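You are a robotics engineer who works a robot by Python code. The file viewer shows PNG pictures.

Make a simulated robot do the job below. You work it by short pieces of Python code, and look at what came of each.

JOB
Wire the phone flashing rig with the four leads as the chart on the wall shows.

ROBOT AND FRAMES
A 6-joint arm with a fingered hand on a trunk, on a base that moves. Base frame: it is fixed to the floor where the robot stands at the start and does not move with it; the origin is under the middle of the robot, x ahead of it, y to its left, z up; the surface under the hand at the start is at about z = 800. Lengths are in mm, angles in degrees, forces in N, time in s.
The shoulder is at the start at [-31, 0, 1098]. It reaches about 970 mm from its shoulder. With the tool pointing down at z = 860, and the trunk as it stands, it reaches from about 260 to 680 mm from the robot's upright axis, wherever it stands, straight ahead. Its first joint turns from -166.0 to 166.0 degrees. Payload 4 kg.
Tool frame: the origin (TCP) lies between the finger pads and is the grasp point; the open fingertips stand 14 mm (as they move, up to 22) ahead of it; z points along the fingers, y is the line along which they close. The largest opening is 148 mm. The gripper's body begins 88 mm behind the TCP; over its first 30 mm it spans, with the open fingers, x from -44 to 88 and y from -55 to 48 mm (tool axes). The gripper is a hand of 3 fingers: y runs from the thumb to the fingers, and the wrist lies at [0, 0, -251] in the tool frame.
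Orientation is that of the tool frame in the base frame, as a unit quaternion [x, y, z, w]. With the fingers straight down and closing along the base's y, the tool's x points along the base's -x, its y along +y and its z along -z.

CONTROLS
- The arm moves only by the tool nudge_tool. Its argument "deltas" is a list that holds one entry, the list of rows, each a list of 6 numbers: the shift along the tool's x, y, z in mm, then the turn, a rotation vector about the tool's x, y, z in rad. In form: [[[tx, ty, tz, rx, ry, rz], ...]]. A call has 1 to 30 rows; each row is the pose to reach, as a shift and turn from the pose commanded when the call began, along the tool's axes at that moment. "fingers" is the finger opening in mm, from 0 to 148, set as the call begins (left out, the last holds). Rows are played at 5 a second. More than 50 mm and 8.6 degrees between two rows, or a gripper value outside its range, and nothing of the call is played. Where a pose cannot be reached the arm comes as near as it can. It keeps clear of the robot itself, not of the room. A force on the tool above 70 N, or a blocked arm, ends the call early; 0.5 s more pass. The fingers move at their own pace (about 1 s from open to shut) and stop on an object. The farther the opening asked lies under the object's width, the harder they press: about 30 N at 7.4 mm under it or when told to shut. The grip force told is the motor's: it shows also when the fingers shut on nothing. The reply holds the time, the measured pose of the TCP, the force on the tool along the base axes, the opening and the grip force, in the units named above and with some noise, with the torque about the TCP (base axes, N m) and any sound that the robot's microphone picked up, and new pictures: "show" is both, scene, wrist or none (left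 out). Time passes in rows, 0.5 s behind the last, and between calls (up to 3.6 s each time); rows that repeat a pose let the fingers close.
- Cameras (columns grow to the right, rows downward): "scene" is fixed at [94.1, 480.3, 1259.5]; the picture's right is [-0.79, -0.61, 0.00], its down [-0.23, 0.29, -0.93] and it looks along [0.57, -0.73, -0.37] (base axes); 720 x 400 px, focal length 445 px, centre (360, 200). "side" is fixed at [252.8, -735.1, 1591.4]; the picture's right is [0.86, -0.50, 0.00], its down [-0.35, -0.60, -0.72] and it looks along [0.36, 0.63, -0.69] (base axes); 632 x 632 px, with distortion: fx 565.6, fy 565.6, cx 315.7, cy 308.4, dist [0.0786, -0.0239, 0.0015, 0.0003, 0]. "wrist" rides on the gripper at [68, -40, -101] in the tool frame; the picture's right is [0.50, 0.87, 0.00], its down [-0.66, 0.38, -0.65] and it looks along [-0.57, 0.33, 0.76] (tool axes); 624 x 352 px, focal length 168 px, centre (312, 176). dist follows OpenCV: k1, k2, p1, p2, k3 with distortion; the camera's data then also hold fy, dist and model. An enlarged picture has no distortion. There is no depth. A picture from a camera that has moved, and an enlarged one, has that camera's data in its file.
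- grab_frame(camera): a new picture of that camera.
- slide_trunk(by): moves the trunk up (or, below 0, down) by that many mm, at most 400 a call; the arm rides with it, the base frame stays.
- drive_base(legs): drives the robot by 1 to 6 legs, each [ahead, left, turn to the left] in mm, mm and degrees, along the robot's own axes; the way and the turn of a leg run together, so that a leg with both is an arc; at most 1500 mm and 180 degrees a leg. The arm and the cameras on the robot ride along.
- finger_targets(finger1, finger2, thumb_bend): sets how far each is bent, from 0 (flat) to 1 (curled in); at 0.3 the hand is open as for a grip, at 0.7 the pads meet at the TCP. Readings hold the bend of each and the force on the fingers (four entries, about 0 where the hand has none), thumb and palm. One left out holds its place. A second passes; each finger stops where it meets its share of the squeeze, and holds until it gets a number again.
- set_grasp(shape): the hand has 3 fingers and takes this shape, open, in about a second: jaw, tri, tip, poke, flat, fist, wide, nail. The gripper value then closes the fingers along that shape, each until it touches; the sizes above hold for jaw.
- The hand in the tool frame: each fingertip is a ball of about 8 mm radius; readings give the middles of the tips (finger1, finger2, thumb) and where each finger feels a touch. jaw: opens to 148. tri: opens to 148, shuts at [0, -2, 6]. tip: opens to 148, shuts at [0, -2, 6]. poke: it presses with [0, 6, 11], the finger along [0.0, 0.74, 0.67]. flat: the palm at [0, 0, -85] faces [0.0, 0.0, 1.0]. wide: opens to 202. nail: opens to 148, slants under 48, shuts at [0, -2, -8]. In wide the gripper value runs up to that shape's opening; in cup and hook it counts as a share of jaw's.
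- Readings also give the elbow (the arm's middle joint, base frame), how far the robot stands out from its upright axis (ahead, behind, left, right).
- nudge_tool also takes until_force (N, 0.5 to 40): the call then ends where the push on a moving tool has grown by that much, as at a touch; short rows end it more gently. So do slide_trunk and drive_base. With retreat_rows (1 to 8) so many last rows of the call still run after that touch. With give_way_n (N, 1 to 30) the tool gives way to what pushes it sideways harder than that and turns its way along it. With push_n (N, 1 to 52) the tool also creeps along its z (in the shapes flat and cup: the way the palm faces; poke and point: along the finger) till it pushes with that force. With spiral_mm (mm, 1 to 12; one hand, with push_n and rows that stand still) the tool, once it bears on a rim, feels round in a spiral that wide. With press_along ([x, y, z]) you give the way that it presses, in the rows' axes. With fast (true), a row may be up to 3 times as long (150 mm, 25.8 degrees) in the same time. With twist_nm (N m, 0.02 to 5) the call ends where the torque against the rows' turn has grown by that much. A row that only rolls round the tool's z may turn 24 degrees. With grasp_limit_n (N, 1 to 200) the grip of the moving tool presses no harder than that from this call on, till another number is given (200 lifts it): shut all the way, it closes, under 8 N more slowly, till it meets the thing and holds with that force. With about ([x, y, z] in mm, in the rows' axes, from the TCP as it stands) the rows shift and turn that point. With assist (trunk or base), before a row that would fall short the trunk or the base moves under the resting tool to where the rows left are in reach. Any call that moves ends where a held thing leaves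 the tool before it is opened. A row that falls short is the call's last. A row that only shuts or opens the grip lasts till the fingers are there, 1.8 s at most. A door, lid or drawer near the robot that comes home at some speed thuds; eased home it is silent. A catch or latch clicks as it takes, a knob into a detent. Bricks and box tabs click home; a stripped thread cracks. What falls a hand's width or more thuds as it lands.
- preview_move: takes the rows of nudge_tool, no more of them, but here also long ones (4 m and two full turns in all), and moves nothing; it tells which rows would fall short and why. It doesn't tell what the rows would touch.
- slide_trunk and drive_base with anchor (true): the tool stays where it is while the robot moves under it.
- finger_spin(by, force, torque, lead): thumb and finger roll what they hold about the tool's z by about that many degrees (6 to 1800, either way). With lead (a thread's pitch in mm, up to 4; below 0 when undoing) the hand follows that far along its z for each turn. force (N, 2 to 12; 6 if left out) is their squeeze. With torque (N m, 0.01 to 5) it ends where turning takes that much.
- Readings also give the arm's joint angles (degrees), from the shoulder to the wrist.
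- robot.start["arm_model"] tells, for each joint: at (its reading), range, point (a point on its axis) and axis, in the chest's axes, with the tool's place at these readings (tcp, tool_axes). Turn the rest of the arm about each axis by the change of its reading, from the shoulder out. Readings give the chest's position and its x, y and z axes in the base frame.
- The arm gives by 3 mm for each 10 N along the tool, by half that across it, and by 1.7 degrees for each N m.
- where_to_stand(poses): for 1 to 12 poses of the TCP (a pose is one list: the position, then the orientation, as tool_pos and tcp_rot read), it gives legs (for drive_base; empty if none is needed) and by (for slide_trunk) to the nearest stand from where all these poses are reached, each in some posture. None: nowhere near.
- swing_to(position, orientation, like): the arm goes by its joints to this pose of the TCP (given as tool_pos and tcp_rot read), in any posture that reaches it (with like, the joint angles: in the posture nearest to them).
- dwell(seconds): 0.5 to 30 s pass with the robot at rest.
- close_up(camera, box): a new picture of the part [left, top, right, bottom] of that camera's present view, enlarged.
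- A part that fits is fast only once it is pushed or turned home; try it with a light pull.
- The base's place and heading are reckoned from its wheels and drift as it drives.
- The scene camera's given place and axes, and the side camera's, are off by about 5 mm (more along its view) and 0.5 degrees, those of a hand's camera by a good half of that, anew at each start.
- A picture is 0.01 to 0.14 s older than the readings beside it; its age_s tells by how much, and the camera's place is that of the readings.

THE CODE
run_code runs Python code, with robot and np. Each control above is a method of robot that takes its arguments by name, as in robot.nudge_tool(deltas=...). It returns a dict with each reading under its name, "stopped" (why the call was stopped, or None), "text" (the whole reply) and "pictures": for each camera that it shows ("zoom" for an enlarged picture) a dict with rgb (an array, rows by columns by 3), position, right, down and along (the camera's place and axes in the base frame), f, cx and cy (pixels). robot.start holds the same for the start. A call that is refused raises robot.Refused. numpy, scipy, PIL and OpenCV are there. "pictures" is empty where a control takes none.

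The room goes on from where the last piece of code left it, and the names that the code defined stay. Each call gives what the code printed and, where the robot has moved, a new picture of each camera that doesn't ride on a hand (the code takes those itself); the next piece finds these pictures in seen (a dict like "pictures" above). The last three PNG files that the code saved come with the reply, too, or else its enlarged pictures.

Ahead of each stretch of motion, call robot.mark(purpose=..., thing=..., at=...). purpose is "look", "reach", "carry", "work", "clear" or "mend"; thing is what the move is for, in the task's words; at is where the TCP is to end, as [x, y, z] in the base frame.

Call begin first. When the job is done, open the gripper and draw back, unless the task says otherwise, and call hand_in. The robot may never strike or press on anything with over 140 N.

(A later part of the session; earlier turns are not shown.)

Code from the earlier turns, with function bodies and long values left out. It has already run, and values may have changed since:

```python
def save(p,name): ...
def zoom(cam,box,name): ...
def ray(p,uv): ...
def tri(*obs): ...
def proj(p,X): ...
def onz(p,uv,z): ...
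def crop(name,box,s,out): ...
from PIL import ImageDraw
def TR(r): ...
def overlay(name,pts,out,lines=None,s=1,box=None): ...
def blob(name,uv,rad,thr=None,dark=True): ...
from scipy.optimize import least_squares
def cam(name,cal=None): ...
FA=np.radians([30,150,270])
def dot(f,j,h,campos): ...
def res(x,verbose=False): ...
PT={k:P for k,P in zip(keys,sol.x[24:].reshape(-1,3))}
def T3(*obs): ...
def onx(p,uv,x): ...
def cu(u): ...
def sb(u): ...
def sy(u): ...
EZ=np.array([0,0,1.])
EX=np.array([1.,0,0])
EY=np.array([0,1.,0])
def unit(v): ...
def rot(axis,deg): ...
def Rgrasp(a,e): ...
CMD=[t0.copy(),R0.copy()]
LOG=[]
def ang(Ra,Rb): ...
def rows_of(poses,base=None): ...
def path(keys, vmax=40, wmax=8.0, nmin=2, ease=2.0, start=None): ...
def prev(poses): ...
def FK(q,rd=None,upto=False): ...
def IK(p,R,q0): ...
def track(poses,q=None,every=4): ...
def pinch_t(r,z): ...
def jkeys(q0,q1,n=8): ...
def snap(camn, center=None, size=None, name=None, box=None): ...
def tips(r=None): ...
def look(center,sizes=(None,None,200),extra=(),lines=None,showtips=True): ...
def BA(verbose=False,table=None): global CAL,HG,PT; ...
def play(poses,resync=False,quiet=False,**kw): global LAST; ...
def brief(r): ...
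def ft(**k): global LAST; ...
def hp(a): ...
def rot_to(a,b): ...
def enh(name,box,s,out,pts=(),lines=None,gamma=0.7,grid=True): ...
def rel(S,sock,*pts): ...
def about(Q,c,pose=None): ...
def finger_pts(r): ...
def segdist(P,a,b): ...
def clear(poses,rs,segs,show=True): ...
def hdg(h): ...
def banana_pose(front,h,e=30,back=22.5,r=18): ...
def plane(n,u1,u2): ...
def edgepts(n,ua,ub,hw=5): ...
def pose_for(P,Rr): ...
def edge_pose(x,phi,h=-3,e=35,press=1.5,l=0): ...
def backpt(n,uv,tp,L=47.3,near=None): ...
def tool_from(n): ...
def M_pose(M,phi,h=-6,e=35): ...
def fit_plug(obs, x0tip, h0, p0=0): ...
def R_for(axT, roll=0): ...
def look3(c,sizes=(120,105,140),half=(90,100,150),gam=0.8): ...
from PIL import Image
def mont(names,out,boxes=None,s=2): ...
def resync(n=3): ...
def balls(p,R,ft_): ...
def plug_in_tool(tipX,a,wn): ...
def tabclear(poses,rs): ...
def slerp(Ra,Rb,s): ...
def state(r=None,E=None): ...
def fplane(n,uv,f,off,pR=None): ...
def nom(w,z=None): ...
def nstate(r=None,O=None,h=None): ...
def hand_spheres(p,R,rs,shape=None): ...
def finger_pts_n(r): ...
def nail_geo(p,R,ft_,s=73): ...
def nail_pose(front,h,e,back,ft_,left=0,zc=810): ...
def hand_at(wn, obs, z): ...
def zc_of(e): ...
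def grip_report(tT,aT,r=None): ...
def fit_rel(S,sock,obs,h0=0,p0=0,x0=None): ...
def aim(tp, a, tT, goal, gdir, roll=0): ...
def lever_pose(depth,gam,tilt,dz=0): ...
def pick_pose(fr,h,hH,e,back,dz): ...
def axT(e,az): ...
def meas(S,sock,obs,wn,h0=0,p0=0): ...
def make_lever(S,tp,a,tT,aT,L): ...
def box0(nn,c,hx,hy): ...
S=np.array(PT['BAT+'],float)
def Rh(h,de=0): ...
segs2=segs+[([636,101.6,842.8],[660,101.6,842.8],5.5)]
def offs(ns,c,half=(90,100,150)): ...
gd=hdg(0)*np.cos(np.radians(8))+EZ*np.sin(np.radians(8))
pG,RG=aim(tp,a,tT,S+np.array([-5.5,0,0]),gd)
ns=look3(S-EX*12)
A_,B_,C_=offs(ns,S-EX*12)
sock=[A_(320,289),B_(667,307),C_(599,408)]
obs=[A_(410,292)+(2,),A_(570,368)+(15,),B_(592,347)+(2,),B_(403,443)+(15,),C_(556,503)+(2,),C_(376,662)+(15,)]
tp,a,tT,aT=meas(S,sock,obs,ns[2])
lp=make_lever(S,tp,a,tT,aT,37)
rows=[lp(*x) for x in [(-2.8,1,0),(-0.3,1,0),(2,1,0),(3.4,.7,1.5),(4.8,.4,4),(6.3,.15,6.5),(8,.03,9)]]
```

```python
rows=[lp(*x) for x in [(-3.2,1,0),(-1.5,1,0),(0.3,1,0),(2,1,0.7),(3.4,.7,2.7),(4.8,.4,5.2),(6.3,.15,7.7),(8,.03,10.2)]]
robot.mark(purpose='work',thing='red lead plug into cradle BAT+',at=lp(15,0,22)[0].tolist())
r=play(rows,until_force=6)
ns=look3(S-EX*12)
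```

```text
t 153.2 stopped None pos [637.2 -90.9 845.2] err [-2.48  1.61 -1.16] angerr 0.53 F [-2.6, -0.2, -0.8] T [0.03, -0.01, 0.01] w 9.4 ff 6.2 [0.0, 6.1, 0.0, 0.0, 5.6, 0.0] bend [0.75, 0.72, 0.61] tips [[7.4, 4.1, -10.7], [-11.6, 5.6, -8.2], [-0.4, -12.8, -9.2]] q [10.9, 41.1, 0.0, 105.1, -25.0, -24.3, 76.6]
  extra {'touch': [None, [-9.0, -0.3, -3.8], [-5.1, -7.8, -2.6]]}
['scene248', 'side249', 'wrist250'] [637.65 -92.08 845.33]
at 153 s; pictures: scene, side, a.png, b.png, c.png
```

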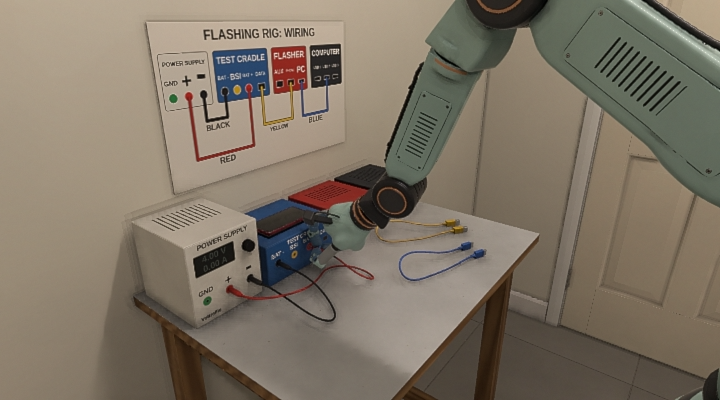

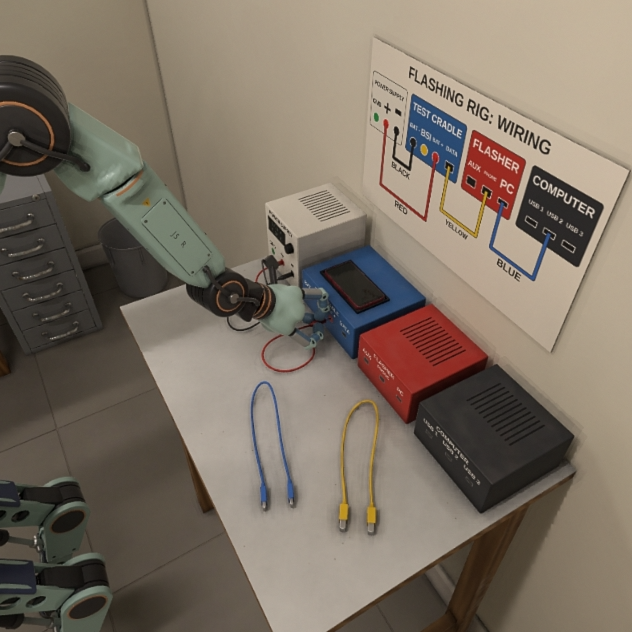

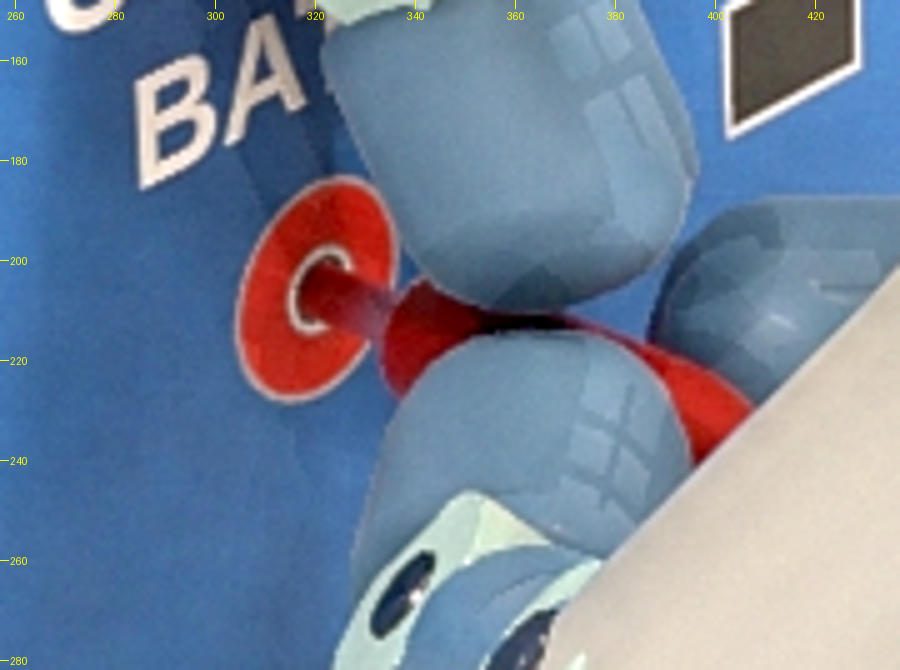

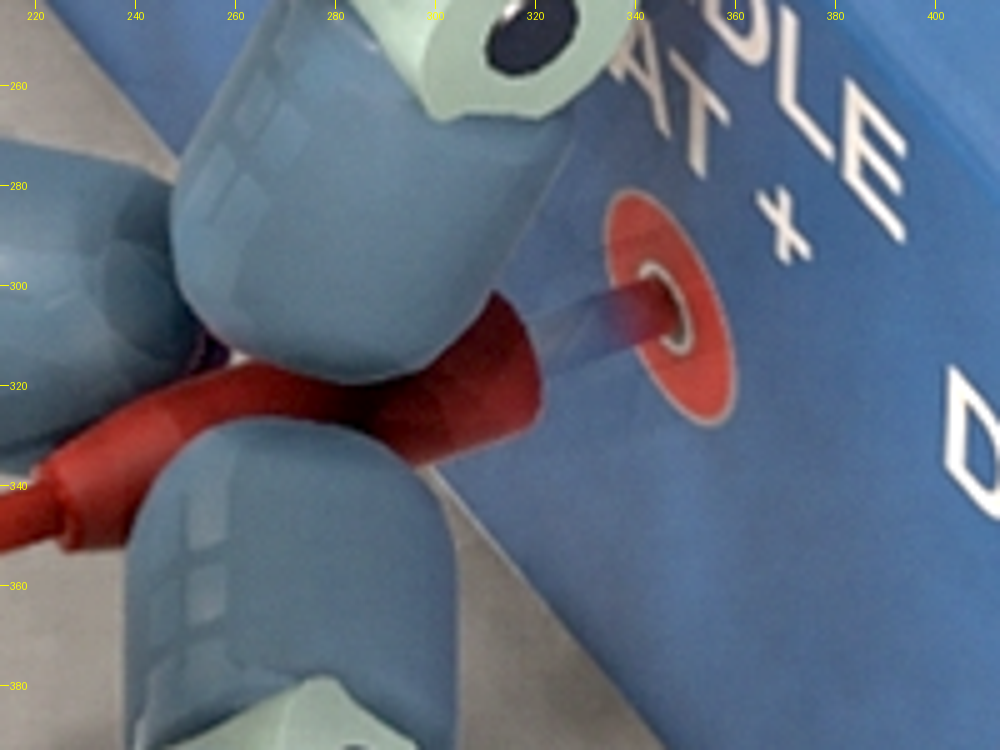

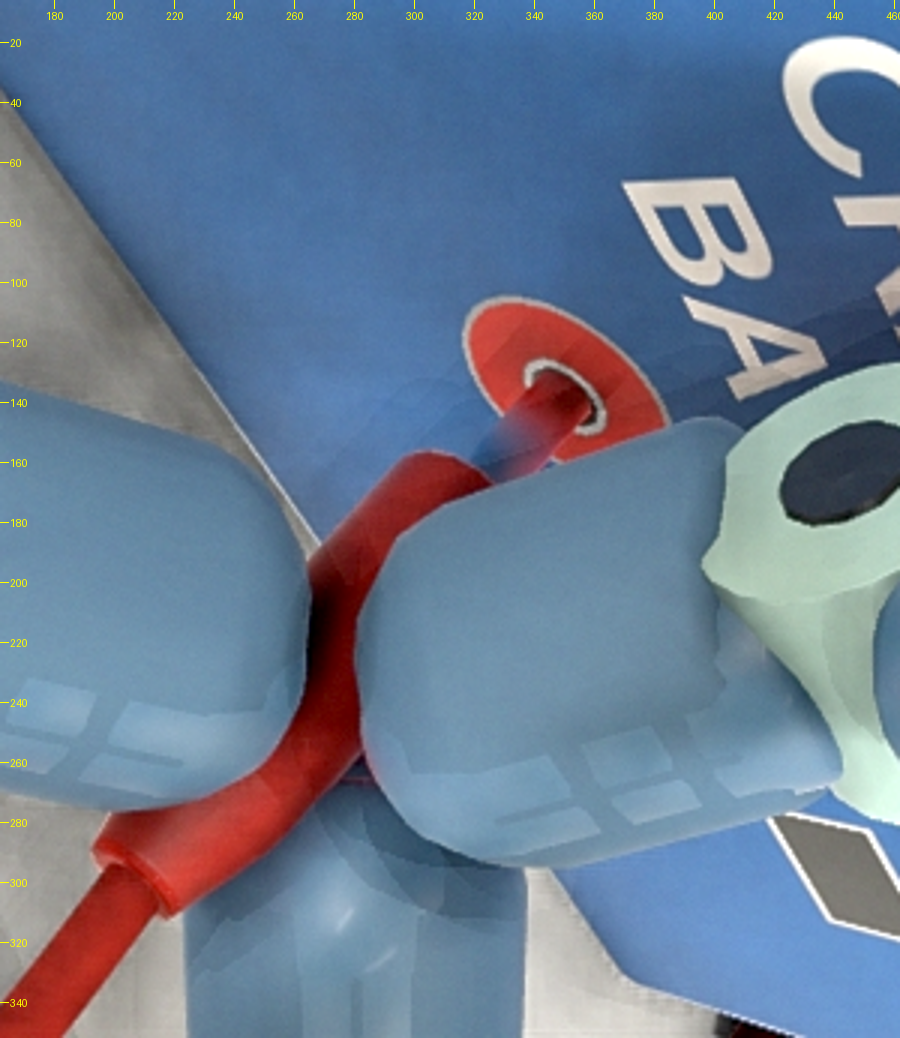

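```python
A_,B_,C_=offs(ns,S-EX*12)
sock=[A_(320,289),B_(667,307),C_(566,397)]
obs=[A_(435,345)+(15,),B_(510,362)+(15,),B_(55,510)+(47.3,),C_(460,505)+(15,),C_(133,885)+(47.3,)]
tp2,a2,tT2,aT2=meas(S,sock,obs,ns[2])
seq=[(8,.03,10.2),(8.8,0,12,-.3),(10.3,0,14.5,-.6),(12,0,17,-.8),(14,0,19.5,-1),(16,0,21.5,-1),(18,0,23,-1),(20,0,24,-1),(22,0,24,-1),(23.5,0,24,-1),(23.5,0,24,-1)]
rows=[lp(*x) for x in seq]
rows_act=[(p-EX*max(0,min(s[0]-8,9)*0.4+2.5,s[0]-15),R) for (p,R),s in zip(rows,seq)]
clear(rows_act,[6,13,12],segs2);
```

```text
tip [664.46 -93.85 841.11] heading/pitch [-4.06 -4.05] res [-1.89 -0.28  2.25  0.72  0.56 -1.62 -0.02 -0.2  -1.51  1.74]
rel [ 4.64 -0.43 -1.62]
wrist-seen socket [0.   0.69 0.59]
tool [637.65 -92.77 844.74] CMD [639.68 -92.51 846.36]
tip in tool [12.51  8.99 22.26] axis [0.49 0.38 0.78] off z 38.5 toward 38.1
0 ball [-29.2   1.1  17.6] joint [-22.3   3.7  35.3] c1 [-27.6  -5.1   6. ] c2 [-28.5   4.8   4.9] touch None
1 ball [-38.2 -14.7   2.2] joint [-46.9 -31.7   0.3] c1 [-32.4  -4.5  -4.1] c2 [-26.6  -8.3   3.1] touch [-34.5  -5.9  -1.5]
2 ball [-41.   11.3   0.3] joint [-52.4  25.8  -5.1] c1 [-28.5   7.4   2.4] c2 [-33.4   1.2  -3.7] touch [-34.5   2.4  -3.5]
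[637.18 -92.51 846.36] [113.   100.19  93.61  42.68  30.48 140.5    4.68  32.65]
[637.58 -92.47 846.5 ] [113.48  99.88  93.26  42.32  29.68 140.24   5.23  32.12]
[638.36 -92.48 846.57] [114.15  99.41  92.85  41.74  28.58 139.88   5.78  31.25]
[639.24 -92.49 846.72] [114.71  98.89  92.49  41.12  27.6  139.48   6.24  30.48]
[640.28 -92.5  846.87] [115.19  98.31  92.17  40.42  26.69 139.04   6.55  29.72]
[641.35 -92.5  847.15] [115.39  97.76  91.95  39.76  26.07 138.62   6.56  29.27]
[642.84 -92.51 847.35] [115.23  97.08  91.8   38.92  25.6  138.11   5.88  28.93]
[644.77 -92.51 847.49] [114.73  96.27  91.7   37.85  25.26 137.52   4.5   28.71]
[645.87 -92.51 847.49] [114.27  95.86  91.68  37.23  25.19 137.22   3.4   28.71]
[645.87 -92.51 847.49] [114.27  95.86  91.68  37.23  25.19 137.22   3.4   28.71]
[645.87 -92.51 847.49] [114.27  95.86  91.68  37.23  25.19 137.22   3.4   28.71]
at 153 s; pictures: none, as the robot has not moved
```

```python
seq=[(8,0,10.5,-1,-.8),(8.8,0,12,-1.6,-1.3),(10.3,0,14.5,-2,-1.5),(12,0,17,-2,-1.5),(14,0,19.5,-2,-1.5),(16,0,21,-2,-1.5),(18,0,22,-2,-1.5),(20,0,22.5,-2,-1.5),(22,0,22.5,-2,-1.5),(23.5,0,22.5,-2,-1.5),(23.5,0,22.5,-2,-1.5)]
rows=[lp(*x) for x in seq]
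r=play(rows,until_force=16,fingers=3.4,grasp_limit_n=16)
ns=look3(S-EX*12)
```

```text
t 155.6 stopped None pos [649.7 -93.4 845.3] err [-4.78  0.61 -0.99] angerr 0.81 F [-10.0, 0.5, -1.4] T [0.01, 0.06, 0.02] w 7.6 ff 16.0 [8.6, 16.2, 0.1, 0.0, 16.8, 0.0] bend [0.78, 0.73, 0.61] tips [[3.0, 1.9, -14.3], [-11.6, 5.6, -8.2], [0.1, -11.5, -8.9]] q [11.5, 45.6, 0.0, 106.9, -17.2, -41.8, 68.6]
  extra {'touch': [[-2.1, -1.2, -7.8], [-8.4, 1.1, -3.0], [-3.2, -5.7, -3.6]], 'heard': 'snap'}
['scene251', 'side252', 'wrist253'] [649.85 -94.93 846.11]
at 156 s; pictures: scene, side, a.png, b.png, c.png
```

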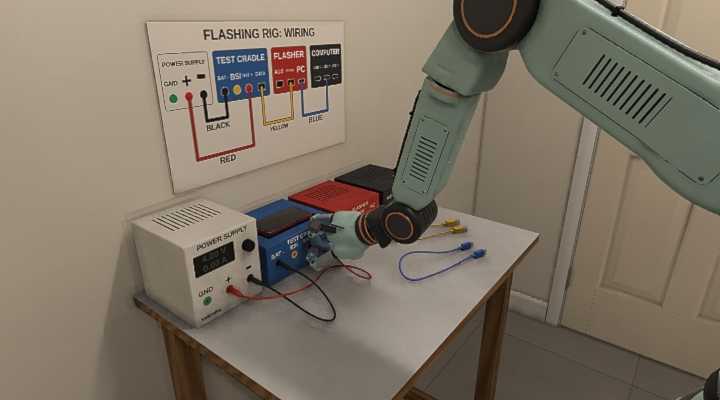

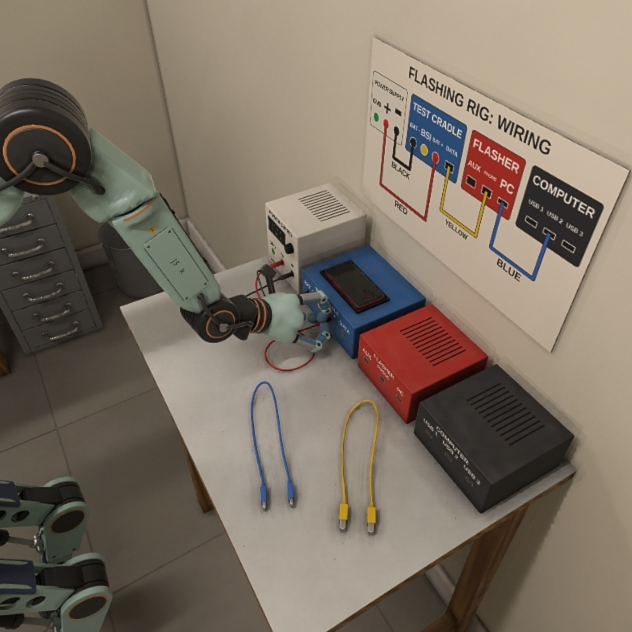

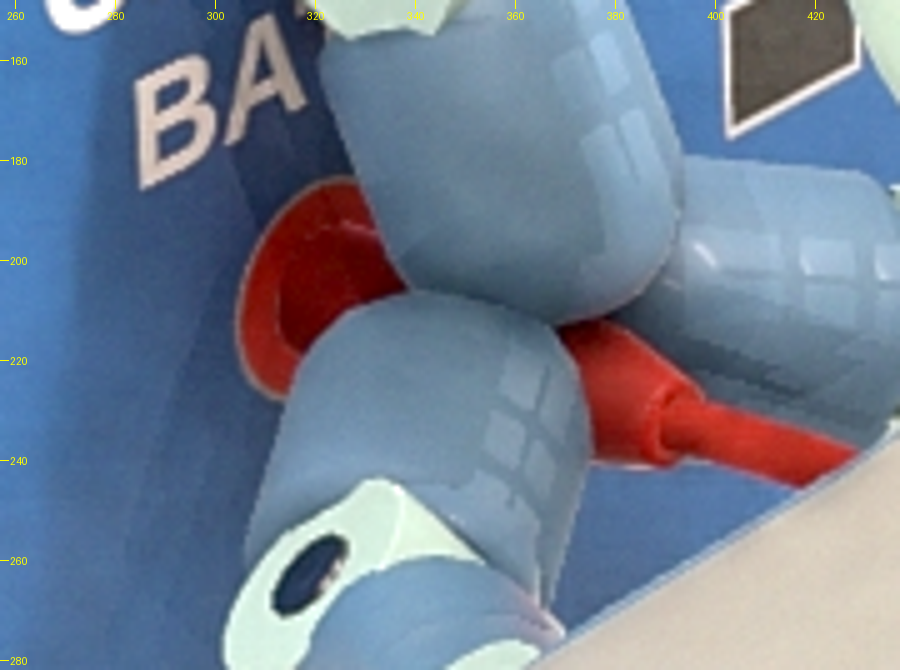

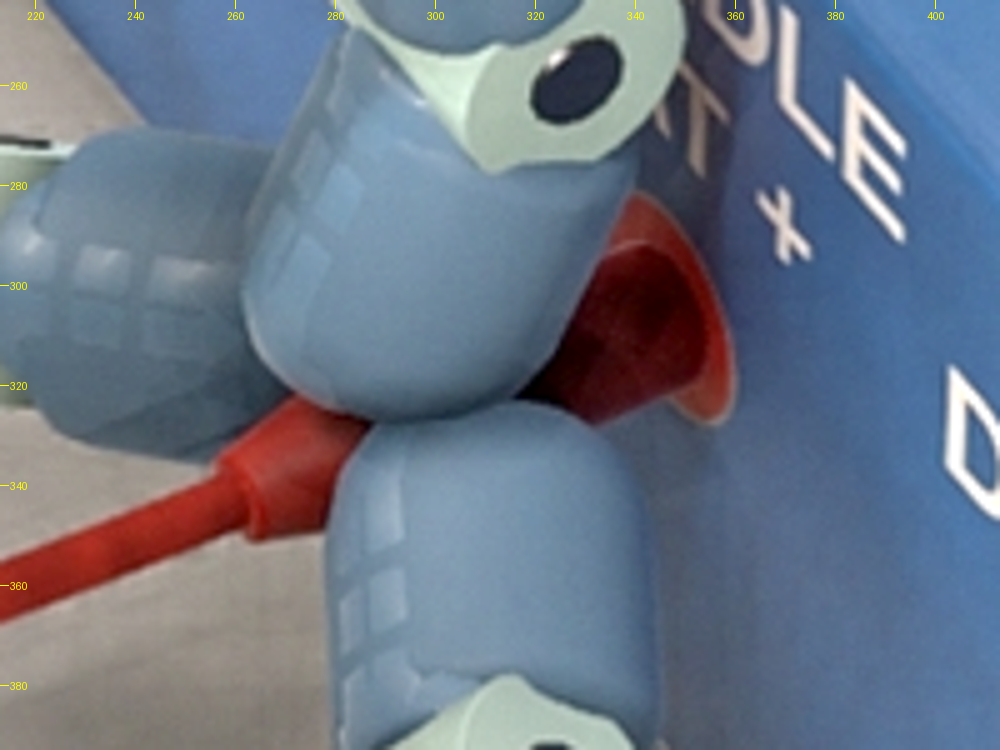

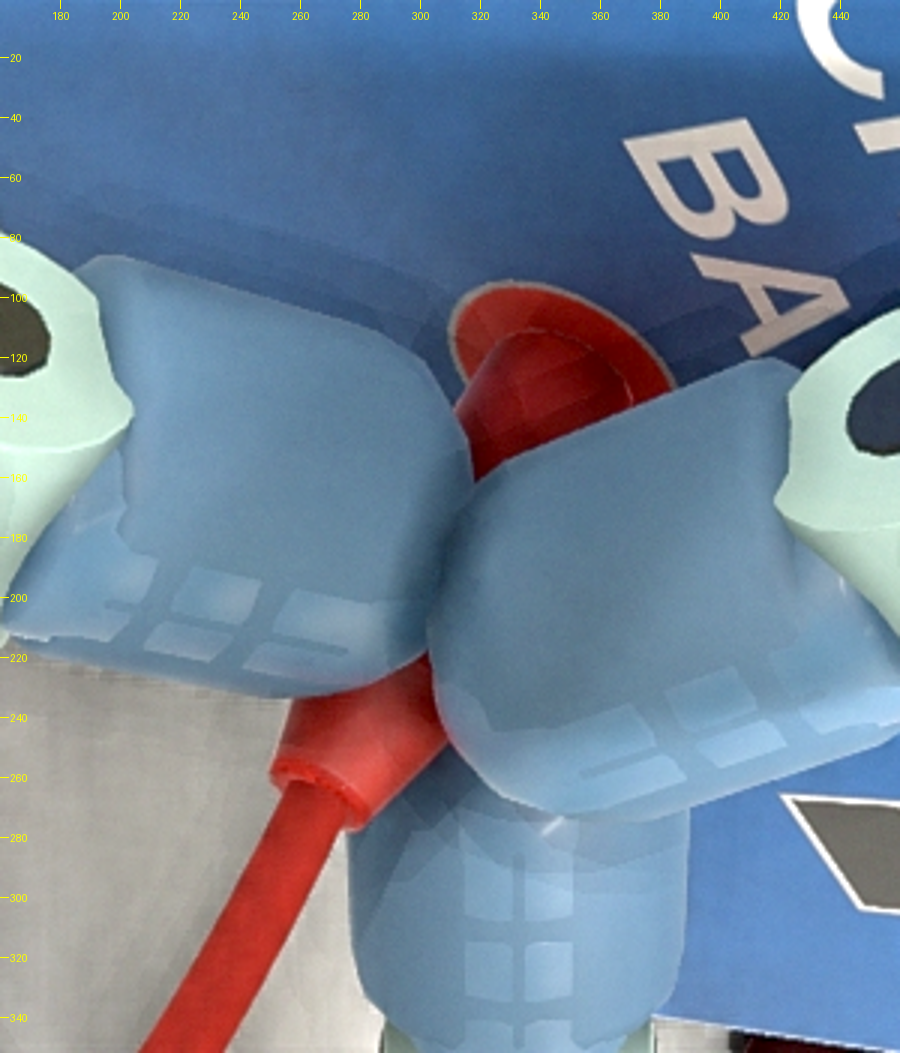

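```python
p0,R0_=CMD[0].copy(),CMD[1].copy()
rows=[(p0-EX*d,R0_) for d in (3.5,6,7.6,7.6,7.6)]
robot.mark(purpose='work',thing='light pull on red plug in BAT+',at=rows[-1][0].tolist())
r=play(rows)
n=snap('side',S-EX*12,105);u=proj(cam(n),S-EX*12);enh(n,(int(u[0]-100),int(u[1]-75),int(u[0]+100),int(u[1]+75)),4,'a.png')
cY=np.array([500,-425,808.])
nY1=snap('side',cY,105);nY2=snap('scene',cY,120)
enh(nY1,(130,150,500,480),3,'b.png',gamma=0.9);enh(nY2,(230,120,490,280),5,'c.png',gamma=0.9)
print(nY1,nY2)
```

```text
t 156.7 stopped None pos [648.2 -92.9 844.5] err [ 1.32  1.11 -1.79] angerr 0.44 F [4.0, -1.3, -1.0] T [0.0, -0.03, -0.05] w 6.9 ff 15.5 [8.0, 15.1, 0.0, 0.0, 13.3, 0.0] bend [0.78, 0.73, 0.61] tips [[2.6, 2.7, -13.4], [-11.6, 5.6, -8.2], [0.1, -11.5, -8.9]] q [11.4, 45.4, 0.0, 107.4, -16.9, -42.5, 68.3]
  extra {'mean force': [3.36, -0.75, -1.66], 'touch': [[-1.4, -0.3, -6.7], [-8.2, 0.8, -2.6], [-3.8, -7.5, -4.3]]}
side255 scene256
at 157 s; pictures: scene, side, a.png, b.png, c.png
```

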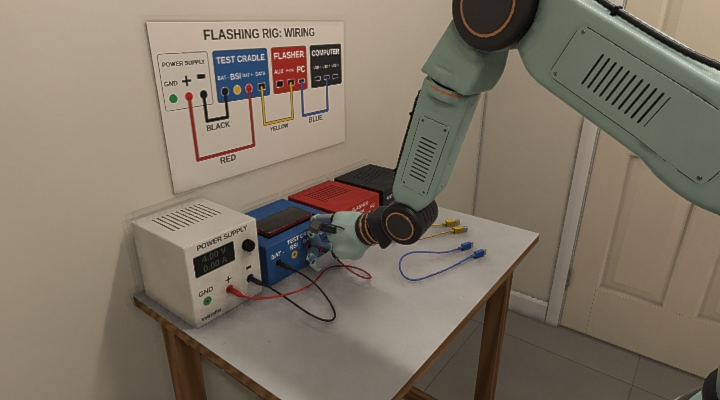

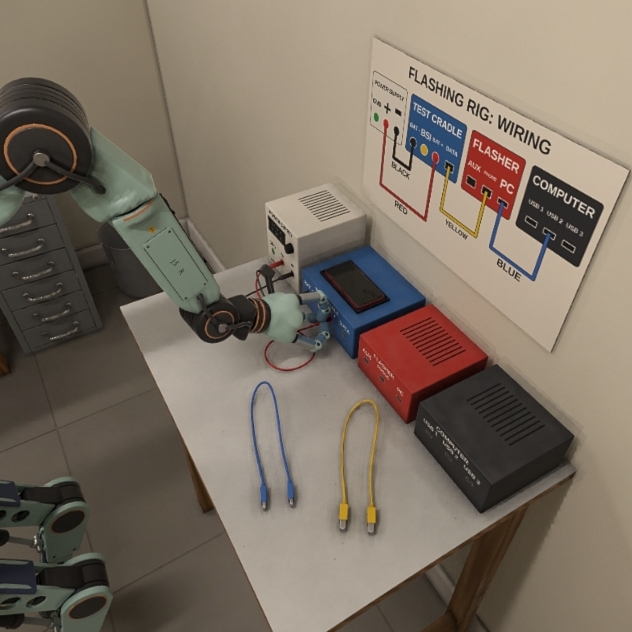

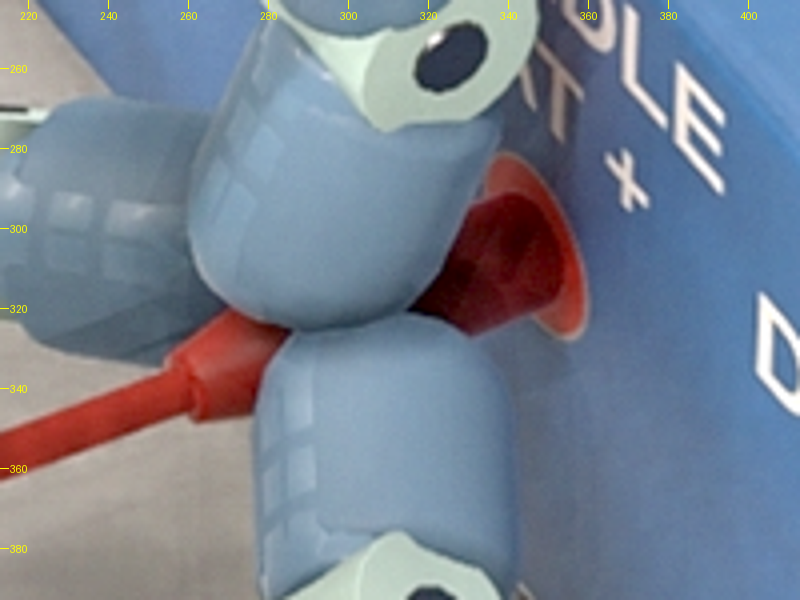

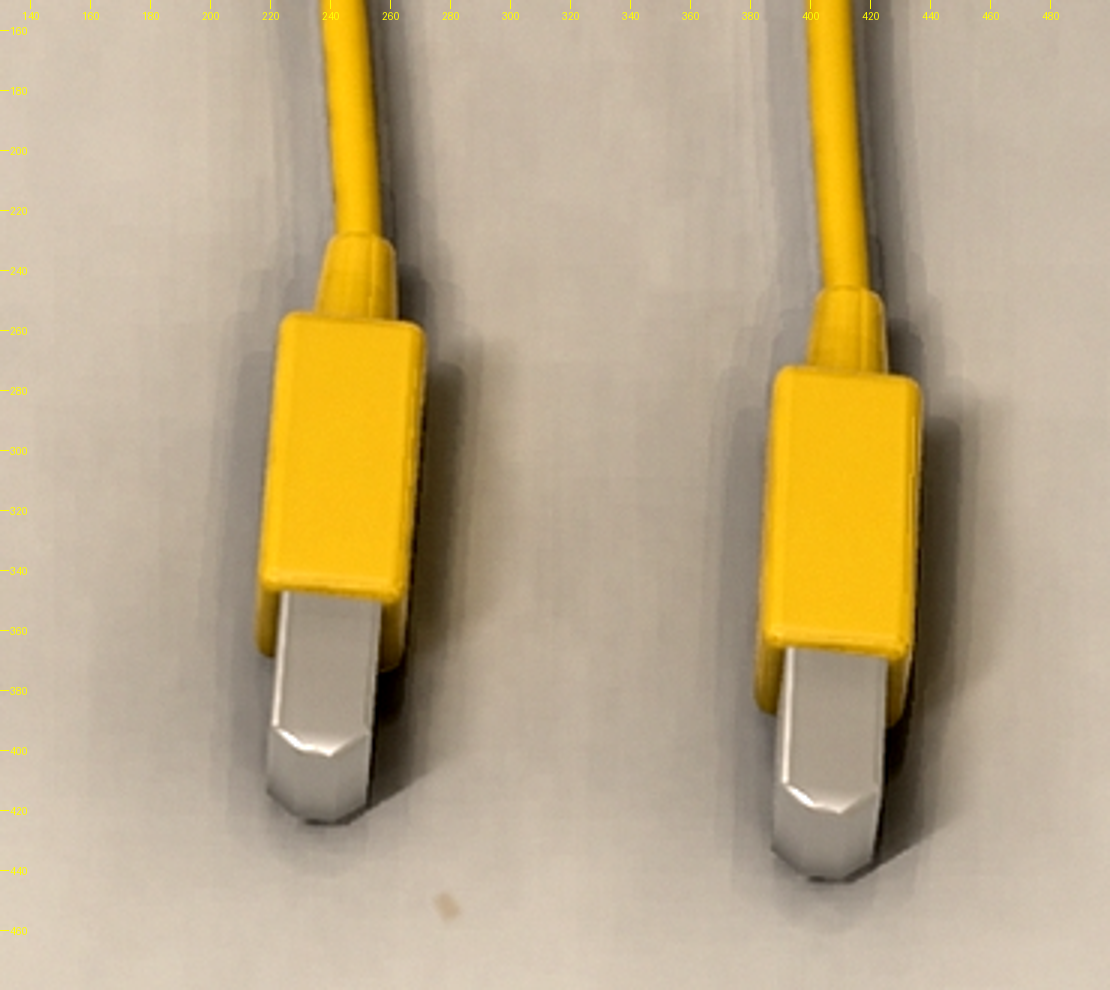

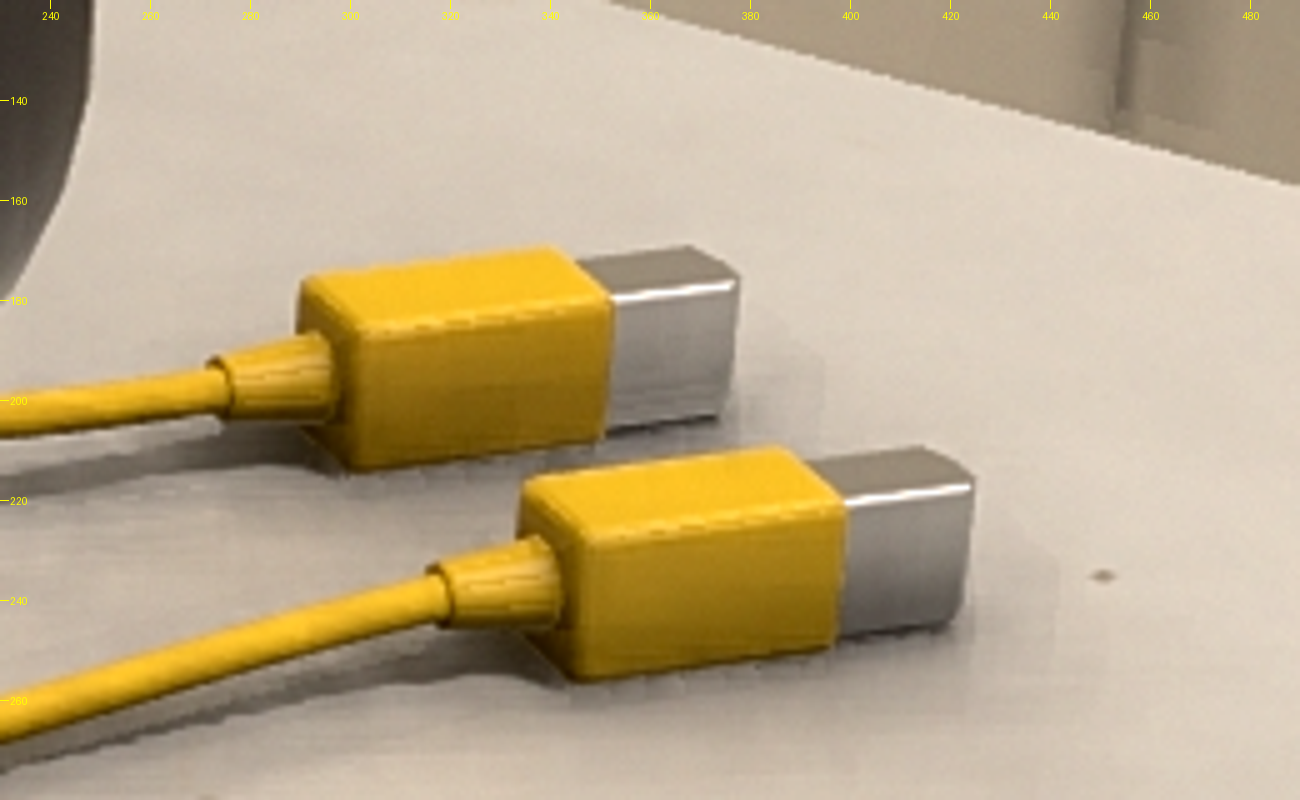

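```python
seenset=set()
for i,r in enumerate(LOG):
    if 'fingertips' not in r: continue
    f=np.array(r['fingertips']);rr=np.hypot(f[:,0],f[:,1])
    if max(r['finger forces'])>0.6: continue
    key=(r.get('shape'),tuple(np.round(rr/3)))
    if key in seenset: continue
    seenset.add(key);print(i,r['time'],r.get('shape'),r['gripper_width'],r['bend'],'r',rr,'z',f[:,2])
def face_view(camn,c,size,w=44,h=30,s=16):
    n=snap(camn,c,size);p=cam(n)
    ys,zs=np.meshgrid(c[1]+w/2-np.arange(w*s)/s,c[2]+h/2-np.arange(h*s)/s)
    X=np.stack([np.full_like(ys,c[0]),ys,zs],-1)-p['position'];d=X@p['along']
    u=p['cx']+p['f']*(X@p['right'])/d;v=p['cy']+p['f']*(X@p['down'])/d
    import cv2
    a=cv2.remap(p['rgb'].astype(np.float32),u.astype(np.float32)-.5,v.astype(np.float32)-.5,cv2.INTER_CUBIC)
    lo,hi=np.percentile(a,[0.5,99.7]);a=np.clip((a-lo)/(hi-lo),0,1)**0.7*255
    im=Image.fromarray(a.astype(np.uint8));dr=ImageDraw.Draw(im)
    for k in range(-20,21,2):
        dr.line([(w/2+k)*s,0,(w/2+k)*s,14 if k%10==0 else 6],fill=(0,255,0));dr.line([0,(h/2+k)*s,14 if k%10==0 else 6,(h/2+k)*s],fill=(0,255,0))
    return im
M=Image.new('RGB',(704*2,480*2))
for i,k in enumerate(['DATA','PHONE','PC','USB2']):
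    M.paste(face_view('side',np.array(PT[k],float),105),((i%2)*704,(i//2)*480))
M.save('a.png')
```

```text
0 5.3 jaw 27.6 [0.63, 0.63, 0.63] r [22.43 21.61 21.7 ] z [6.4 6.1 5.7]
2 9.2 jaw 3.8 [0.72, 0.69, 0.68] r [ 4.3   9.75 10.  ] z [5.3 6.3 4.9]
3 10.8 jaw 3.0 [0.72, 0.71, 0.69] r [4.65 6.98 7.42] z [3.5 4.3 4.4]
12 26.6 fingers 0.9 [0.66, 0.7, 0.73] r [14.87 10.58  1.84] z [ 6.   2.8 -1.8]
14 29.3 jaw 29.8 [0.62, 0.62, 0.62] r [22.96 23.43 23.  ] z [6.7 6.5 6.1]
15 31.2 jaw 20.4 [0.65, 0.64, 0.65] r [18.94 18.99 17.4 ] z [6.  5.7 6.9]
17 33.5 fingers 1.4 [0.67, 0.72, 0.71] r [14.17  6.84  2.93] z [6.  0.9 2.2]
22 40.3 fingers 3.0 [0.66, 0.71, 0.72] r [14.67 10.11  4.06] z [6.7 2.6 2.3]
24 42.2 jaw 22.8 [0.64, 0.65, 0.64] r [19.16 18.02 19.5 ] z [6.8 6.4 5.5]
31 53.7 fingers 5.8 [0.66, 0.64, 0.7] r [14.61 22.7   7.5 ] z [6.6 3.9 5. ]
40 69.4 jaw 22.8 [0.64, 0.64, 0.64] r [20.04 18.44 19.  ] z [6.  5.8 4.9]
45 76.1 fingers 9.4 [0.66, 0.65, 0.67] r [15.44 16.32 12.42] z [6.  6.2 5.3]
47 77.8 fingers 1.4 [0.66, 0.69, 0.72] r [15.44 11.95  1.1 ] z [6.  3.7 0.3]
49 79.8 nail 140.5 [0.31, 0.31, 0.32] r [80.27 79.83 79.2 ] z [7.4 6.8 6.3]
50 81.4 nail 65.9 [0.59, 0.6, 0.49] r [33.38 31.68 46.5 ] z [-5.7 -4.6  6.3]
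51 83.6 nail 17.8 [0.71, 0.71, 0.59] r [15.44 15.97 17.3 ] z [-8.8 -8.7 -8.1]
57 94.3 nail 0.1 [0.75, 0.73, 0.64] r [6.04 8.41 8.01] z [-8.1 -5.8 -6.4]
58 95.8 nail 12.1 [0.72, 0.72, 0.6] r [13.53 14.85 13.94] z [-7.6 -7.8 -8. ]
70 117.6 nail 18.8 [0.7, 0.7, 0.58] r [17.08 17.63 17.71] z [-7.6 -8.5 -7.5]
at 157 s; pictures: a.png
```

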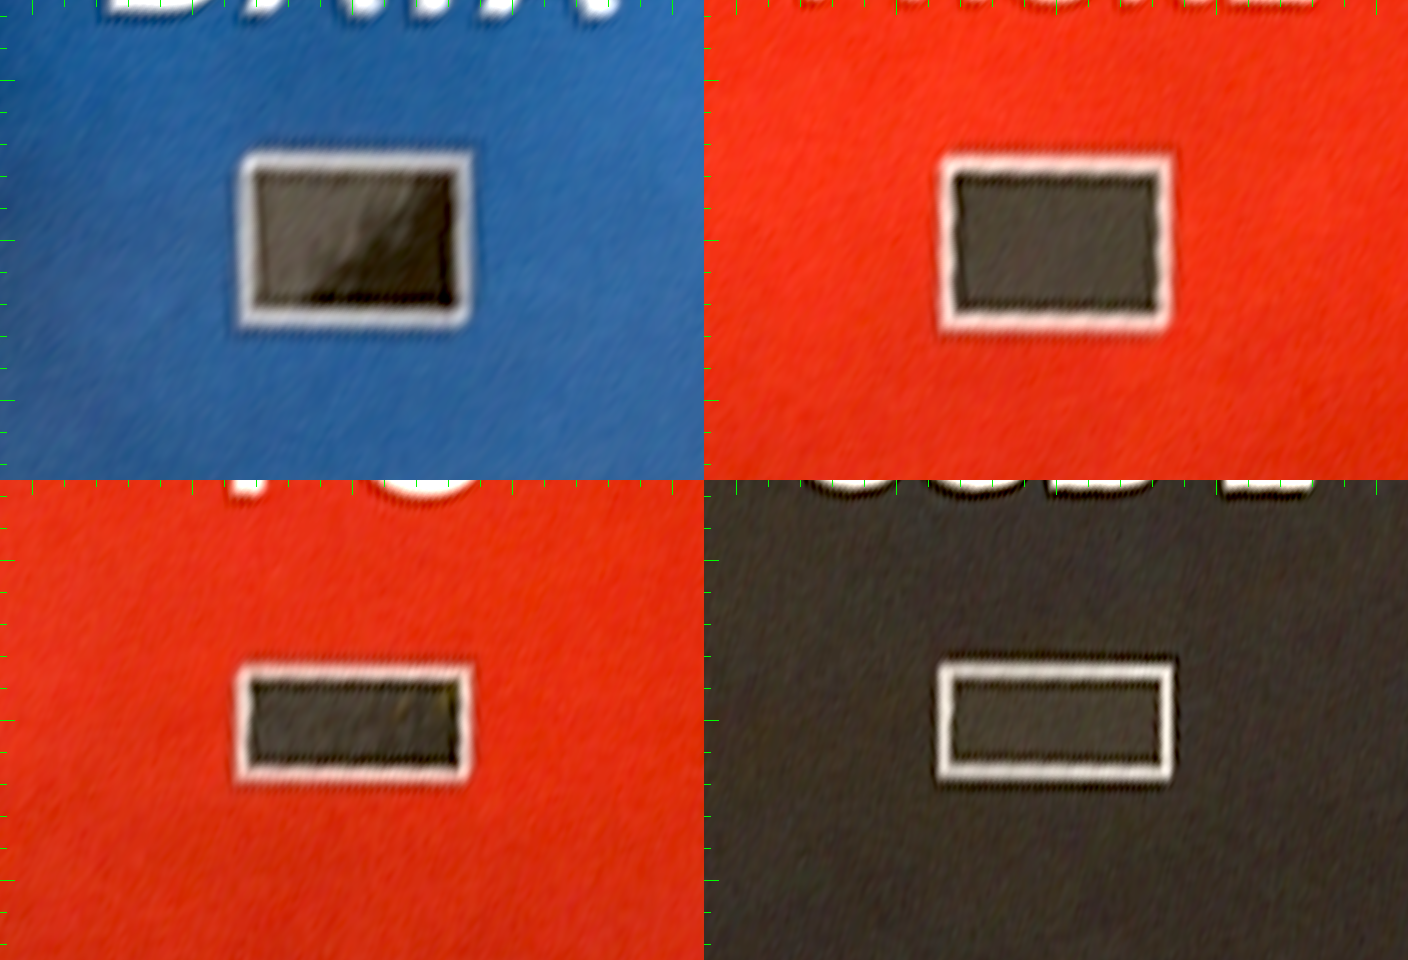

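```python
DIM={'y':dict(W=15,T=12,L=24,w=12,t=8,l=14,ch=2.5),'b':dict(W=16,T=8,L=24,w=12,t=4.5,l=11,ch=1.4)}
def Rplug(h,p=0,r=0): return rot(EZ,h)@rot(EY,-p)@rot(EX,r)   # r>0: left side up
def usb_lines(k,O,R):
    d=DIM[k];L=[]
    def boxl(x0,x1,w,t,w1=None,t1=None):
        w1=w1 or w;t1=t1 or t;sg=[(1,1),(1,-1),(-1,-1),(-1,1)]
        a=[np.array([x0,s*w/2,u*t/2]) for s,u in sg];b=[np.array([x1,s*w1/2,u*t1/2]) for s,u in sg]
        for i in range(4): L.extend([(a[i],a[(i+1)%4]),(b[i],b[(i+1)%4]),(a[i],b[i])])
    boxl(-d['L'],0,d['W'],d['T']);boxl(0,d['l']-d['ch'],d['w'],d['t']);boxl(d['l']-d['ch'],d['l'],d['w'],d['t'],d['w']-d.get('cw',0.01),d['t']-2*d['ch'])
    L.append((np.array([-d['L'],0,0]),np.array([-d['L']-9,0,0])))
    return [(O+R@a,O+R@b) for a,b in L]
def fit_usb(obs,O0,hpr0,fix=None,off=None):
    # obs: (picture, uv, point in plug frame); fix: dict index->value
    x0=np.r_[O0,hpr0].astype(float);fix=fix or {};fr=[i for i in range(6) if i not in fix];off=off or {}
    for i,v in fix.items(): x0[i]=v
    def full(y): x=x0.copy();x[fr]=y;return x
    def f(y):
        x=full(y);R=Rplug(*x[3:])
        return np.concatenate([proj(cam(n),x[:3]+R@np.array(P,float))-np.array(uv)-off.get(n,0) for n,uv,P in obs])
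    s=least_squares(f,x0[fr]);x=full(s.x);print('O',x[:3],'h,p,r',x[3:],'res',np.round(s.fun,1));return x[:3],x[3:]
sB=lambda x,y:(nY1,np.array([130,150])+np.array([x,y])/3)
sC=lambda x,y:(nY2,np.array([230,120])+np.array([x,y])/5)
# on edge with r=90: plug +y is up, plug +z is to the right
def edge_obs(sd,sc):
    P=[(-24,7.5,6),(-24,7.5,-6),(0,7.5,6),(0,7.5,-6)]
    return [sB(*a)+(p,) for a,p in zip(sd,P)]+[sC(*a)+(p,) for a,p in zip(sc,P)]
YA=fit_usb(edge_obs([(280,311),(427,319),(258,580),(407,590)],[(585,540),(522,478),(847,502),(782,444)]),[478,-422,807.7],[-126,0,90],{4:0,5:90})
YB=fit_usb(edge_obs([(775,365),(922,373),(759,638),(910,648)],[(362,330),(301,274),(614,297),(552,244)]),[510,-447,807.7],[-126,0,90],{4:0,5:90})
L=usb_lines('y',YA[0],Rplug(*YA[1]))+usb_lines('y',YB[0],Rplug(*YB[1]))
enh(nY1,(190,200,460,460),4,'b.png',gamma=0.9,lines=L);enh(nY2,(260,150,440,270),7,'c.png',gamma=0.9,lines=L)
for i,r in enumerate(LOG):
    if 'fingertips' in r and r['finger forces'][1]>4:
        f=np.array(r['fingertips']);print(i,r['shape'],np.array(r['finger forces'])[[0,1,4]],'tang',np.array([f[k]@np.array([-np.sin(FA[k]),np.cos(FA[k]),0]) for k in range(3)]),'z',f[:,2])
```

```text
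O [ 478.53 -424.67  806.66] h,p,r [-126.06    0.     90.  ] res [-0.4 -3.3  0.1 -1.3  0.1  1.2  0.9  2.7 -0.1  0.4 -1.9  0.2  2.4  0.6  0.6 -0.3]
O [ 510.19 -448.7   806.81] h,p,r [-126.47    0.     90.  ] res [-0.7 -3.3  0.1 -0.9  0.5  0.6  1.   2.4 -0.5  0.9 -1.5  0.3  2.7  0.7  1.4 -0.4]
9 fingers [ 0.1  9.9 10.9] tang [ 0.12 -6.08 -0.1 ] z [6.3 3.7 1.5]
10 fingers [ 0.   9.6 10.3] tang [ 0.12 -6.08 -0.1 ] z [6.3 3.7 1.5]
11 fingers [0.  9.4 9.8] tang [ 0.12 -6.08 -0.1 ] z [6.3 3.7 1.5]
21 fingers [0.  5.6 5.3] tang [-1.06 -3.34 -0.4 ] z [6.7 3.7 3.3]
27 fingers [0.  4.7 3.8] tang [ 0.11 -4.35 -0.6 ] z [6.6 3.8 6. ]
28 fingers [0.  4.5 2.1] tang [ 0.11 -5.99 -0.2 ] z [6.6 3.7 7.3]
29 fingers [0.  4.3 2. ] tang [ 0.11 -5.99 -0.2 ] z [6.6 3.7 7.3]
33 jaw [4.5 5.2 6. ] tang [-0.02 -1.59  0.3 ] z [4.8 5.  6. ]
34 jaw [4.3 4.6 5.8] tang [-0.1  -1.59  0.3 ] z [6.3 5.  6. ]
35 jaw [ 8.6  8.9 10.3] tang [ 0.78 -1.69  0.3 ] z [5.2 5.5 6. ]
36 jaw [14.2 12.5 15.8] tang [-0.48 -1.38  0.3 ] z [5.5 4.  4.7]
37 jaw [15.  13.6 16.3] tang [-0.48 -1.38  0.3 ] z [5.5 4.7 4.7]
38 jaw [17.  14.7 17.9] tang [-0.03 -0.51  0.3 ] z [3.1 4.6 4.7]
39 jaw [12.1 12.  13.2] tang [-1.14 -2.26  0.3 ] z [4.7 5.  4.7]
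53 nail [2.1 4.4 5.7] tang [-0.02 -0.85  0.9 ] z [-10.  -8.  -8.]
54 nail [8.3 7.4 8.5] tang [-0.65 -2.45 -0.2 ] z [-12.5  -7.8  -7.3]
55 nail [9.4 8.2 9.1] tang [-0.42 -2.45 -0.2 ] z [-11.4  -7.8  -7.3]
56 nail [10.3 10.  10.8] tang [-0.42 -3.44 -0.2 ] z [-11.4  -8.8  -7.3]
62 nail [ 0.  8. 10.] tang [ 0.36 -4.37 -0.4 ] z [-12.8 -10.4  -7.8]
63 nail [0.  4.7 4.7] tang [-0.6   0.17 -0.5 ] z [-11.3  -7.1  -8.2]
65 nail [0.  6.9 6.4] tang [-0.03  0.49 -0.3 ] z [-11.   -8.8  -8. ]
66 nail [ 7.7 15.2 16.1] tang [ 0.33  0.66 -0.2 ] z [-12.4  -8.7  -8.2]
67 nail [ 9.1 16.3 14.6] tang [-0.82  0.23 -0.2 ] z [-14.7  -7.8  -8.2]
68 nail [3.4 9.  8. ] tang [ 1.23 -1.02 -0.2 ] z [-11.6  -7.   -8.2]
72 nail [ 8.  10.8 13.9] tang [ 0.18 -4.04  0.5 ] z [-14.7  -9.7  -8.5]
73 nail [0.4 4.5 4.4] tang [-0.21 -0.11  0.2 ] z [-9.8 -7.8 -8.2]
75 nail [0.  5.1 4.5] tang [-0.3  -0.11  0.2 ] z [-9.9 -7.8 -8.2]
76 nail [ 8.5 16.  15. ] tang [ 0.59 -1.23  0.2 ] z [-13.8  -8.9  -7.5]
77 nail [12.3 18.1 18. ] tang [ 0.34 -1.23  0.6 ] z [-14.8  -8.9  -9.2]
78 nail [ 3.9 10.2 11.1] tang [-0.55 -1.23  0.3 ] z [-12.5  -8.9  -8.1]
79 nail [ 5.9 13.  13.4] tang [-0.55 -1.23  0.3 ] z [-12.5  -8.9  -8.1]
84 nail [1.1 5.  4.9] tang [-0.04  0.54 -0.3 ] z [-9.6 -7.8 -8.4]
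85 nail [1.2 6.  5.9] tang [-0.15  0.02 -0.3 ] z [-10.7  -7.5  -8.4]
86 nail [0.  6.1 5.6] tang [-0.15  0.95 -0.4 ] z [-10.7  -8.2  -9.2]
87 nail [ 8.6 16.2 16.8] tang [0.15 0.95 0.1 ] z [-14.3  -8.2  -8.9]
88 nail [ 8.  15.1 13.3] tang [1.04 0.95 0.1 ] z [-13.4  -8.2  -8.9]
at 157 s; pictures: b.png, c.png
```

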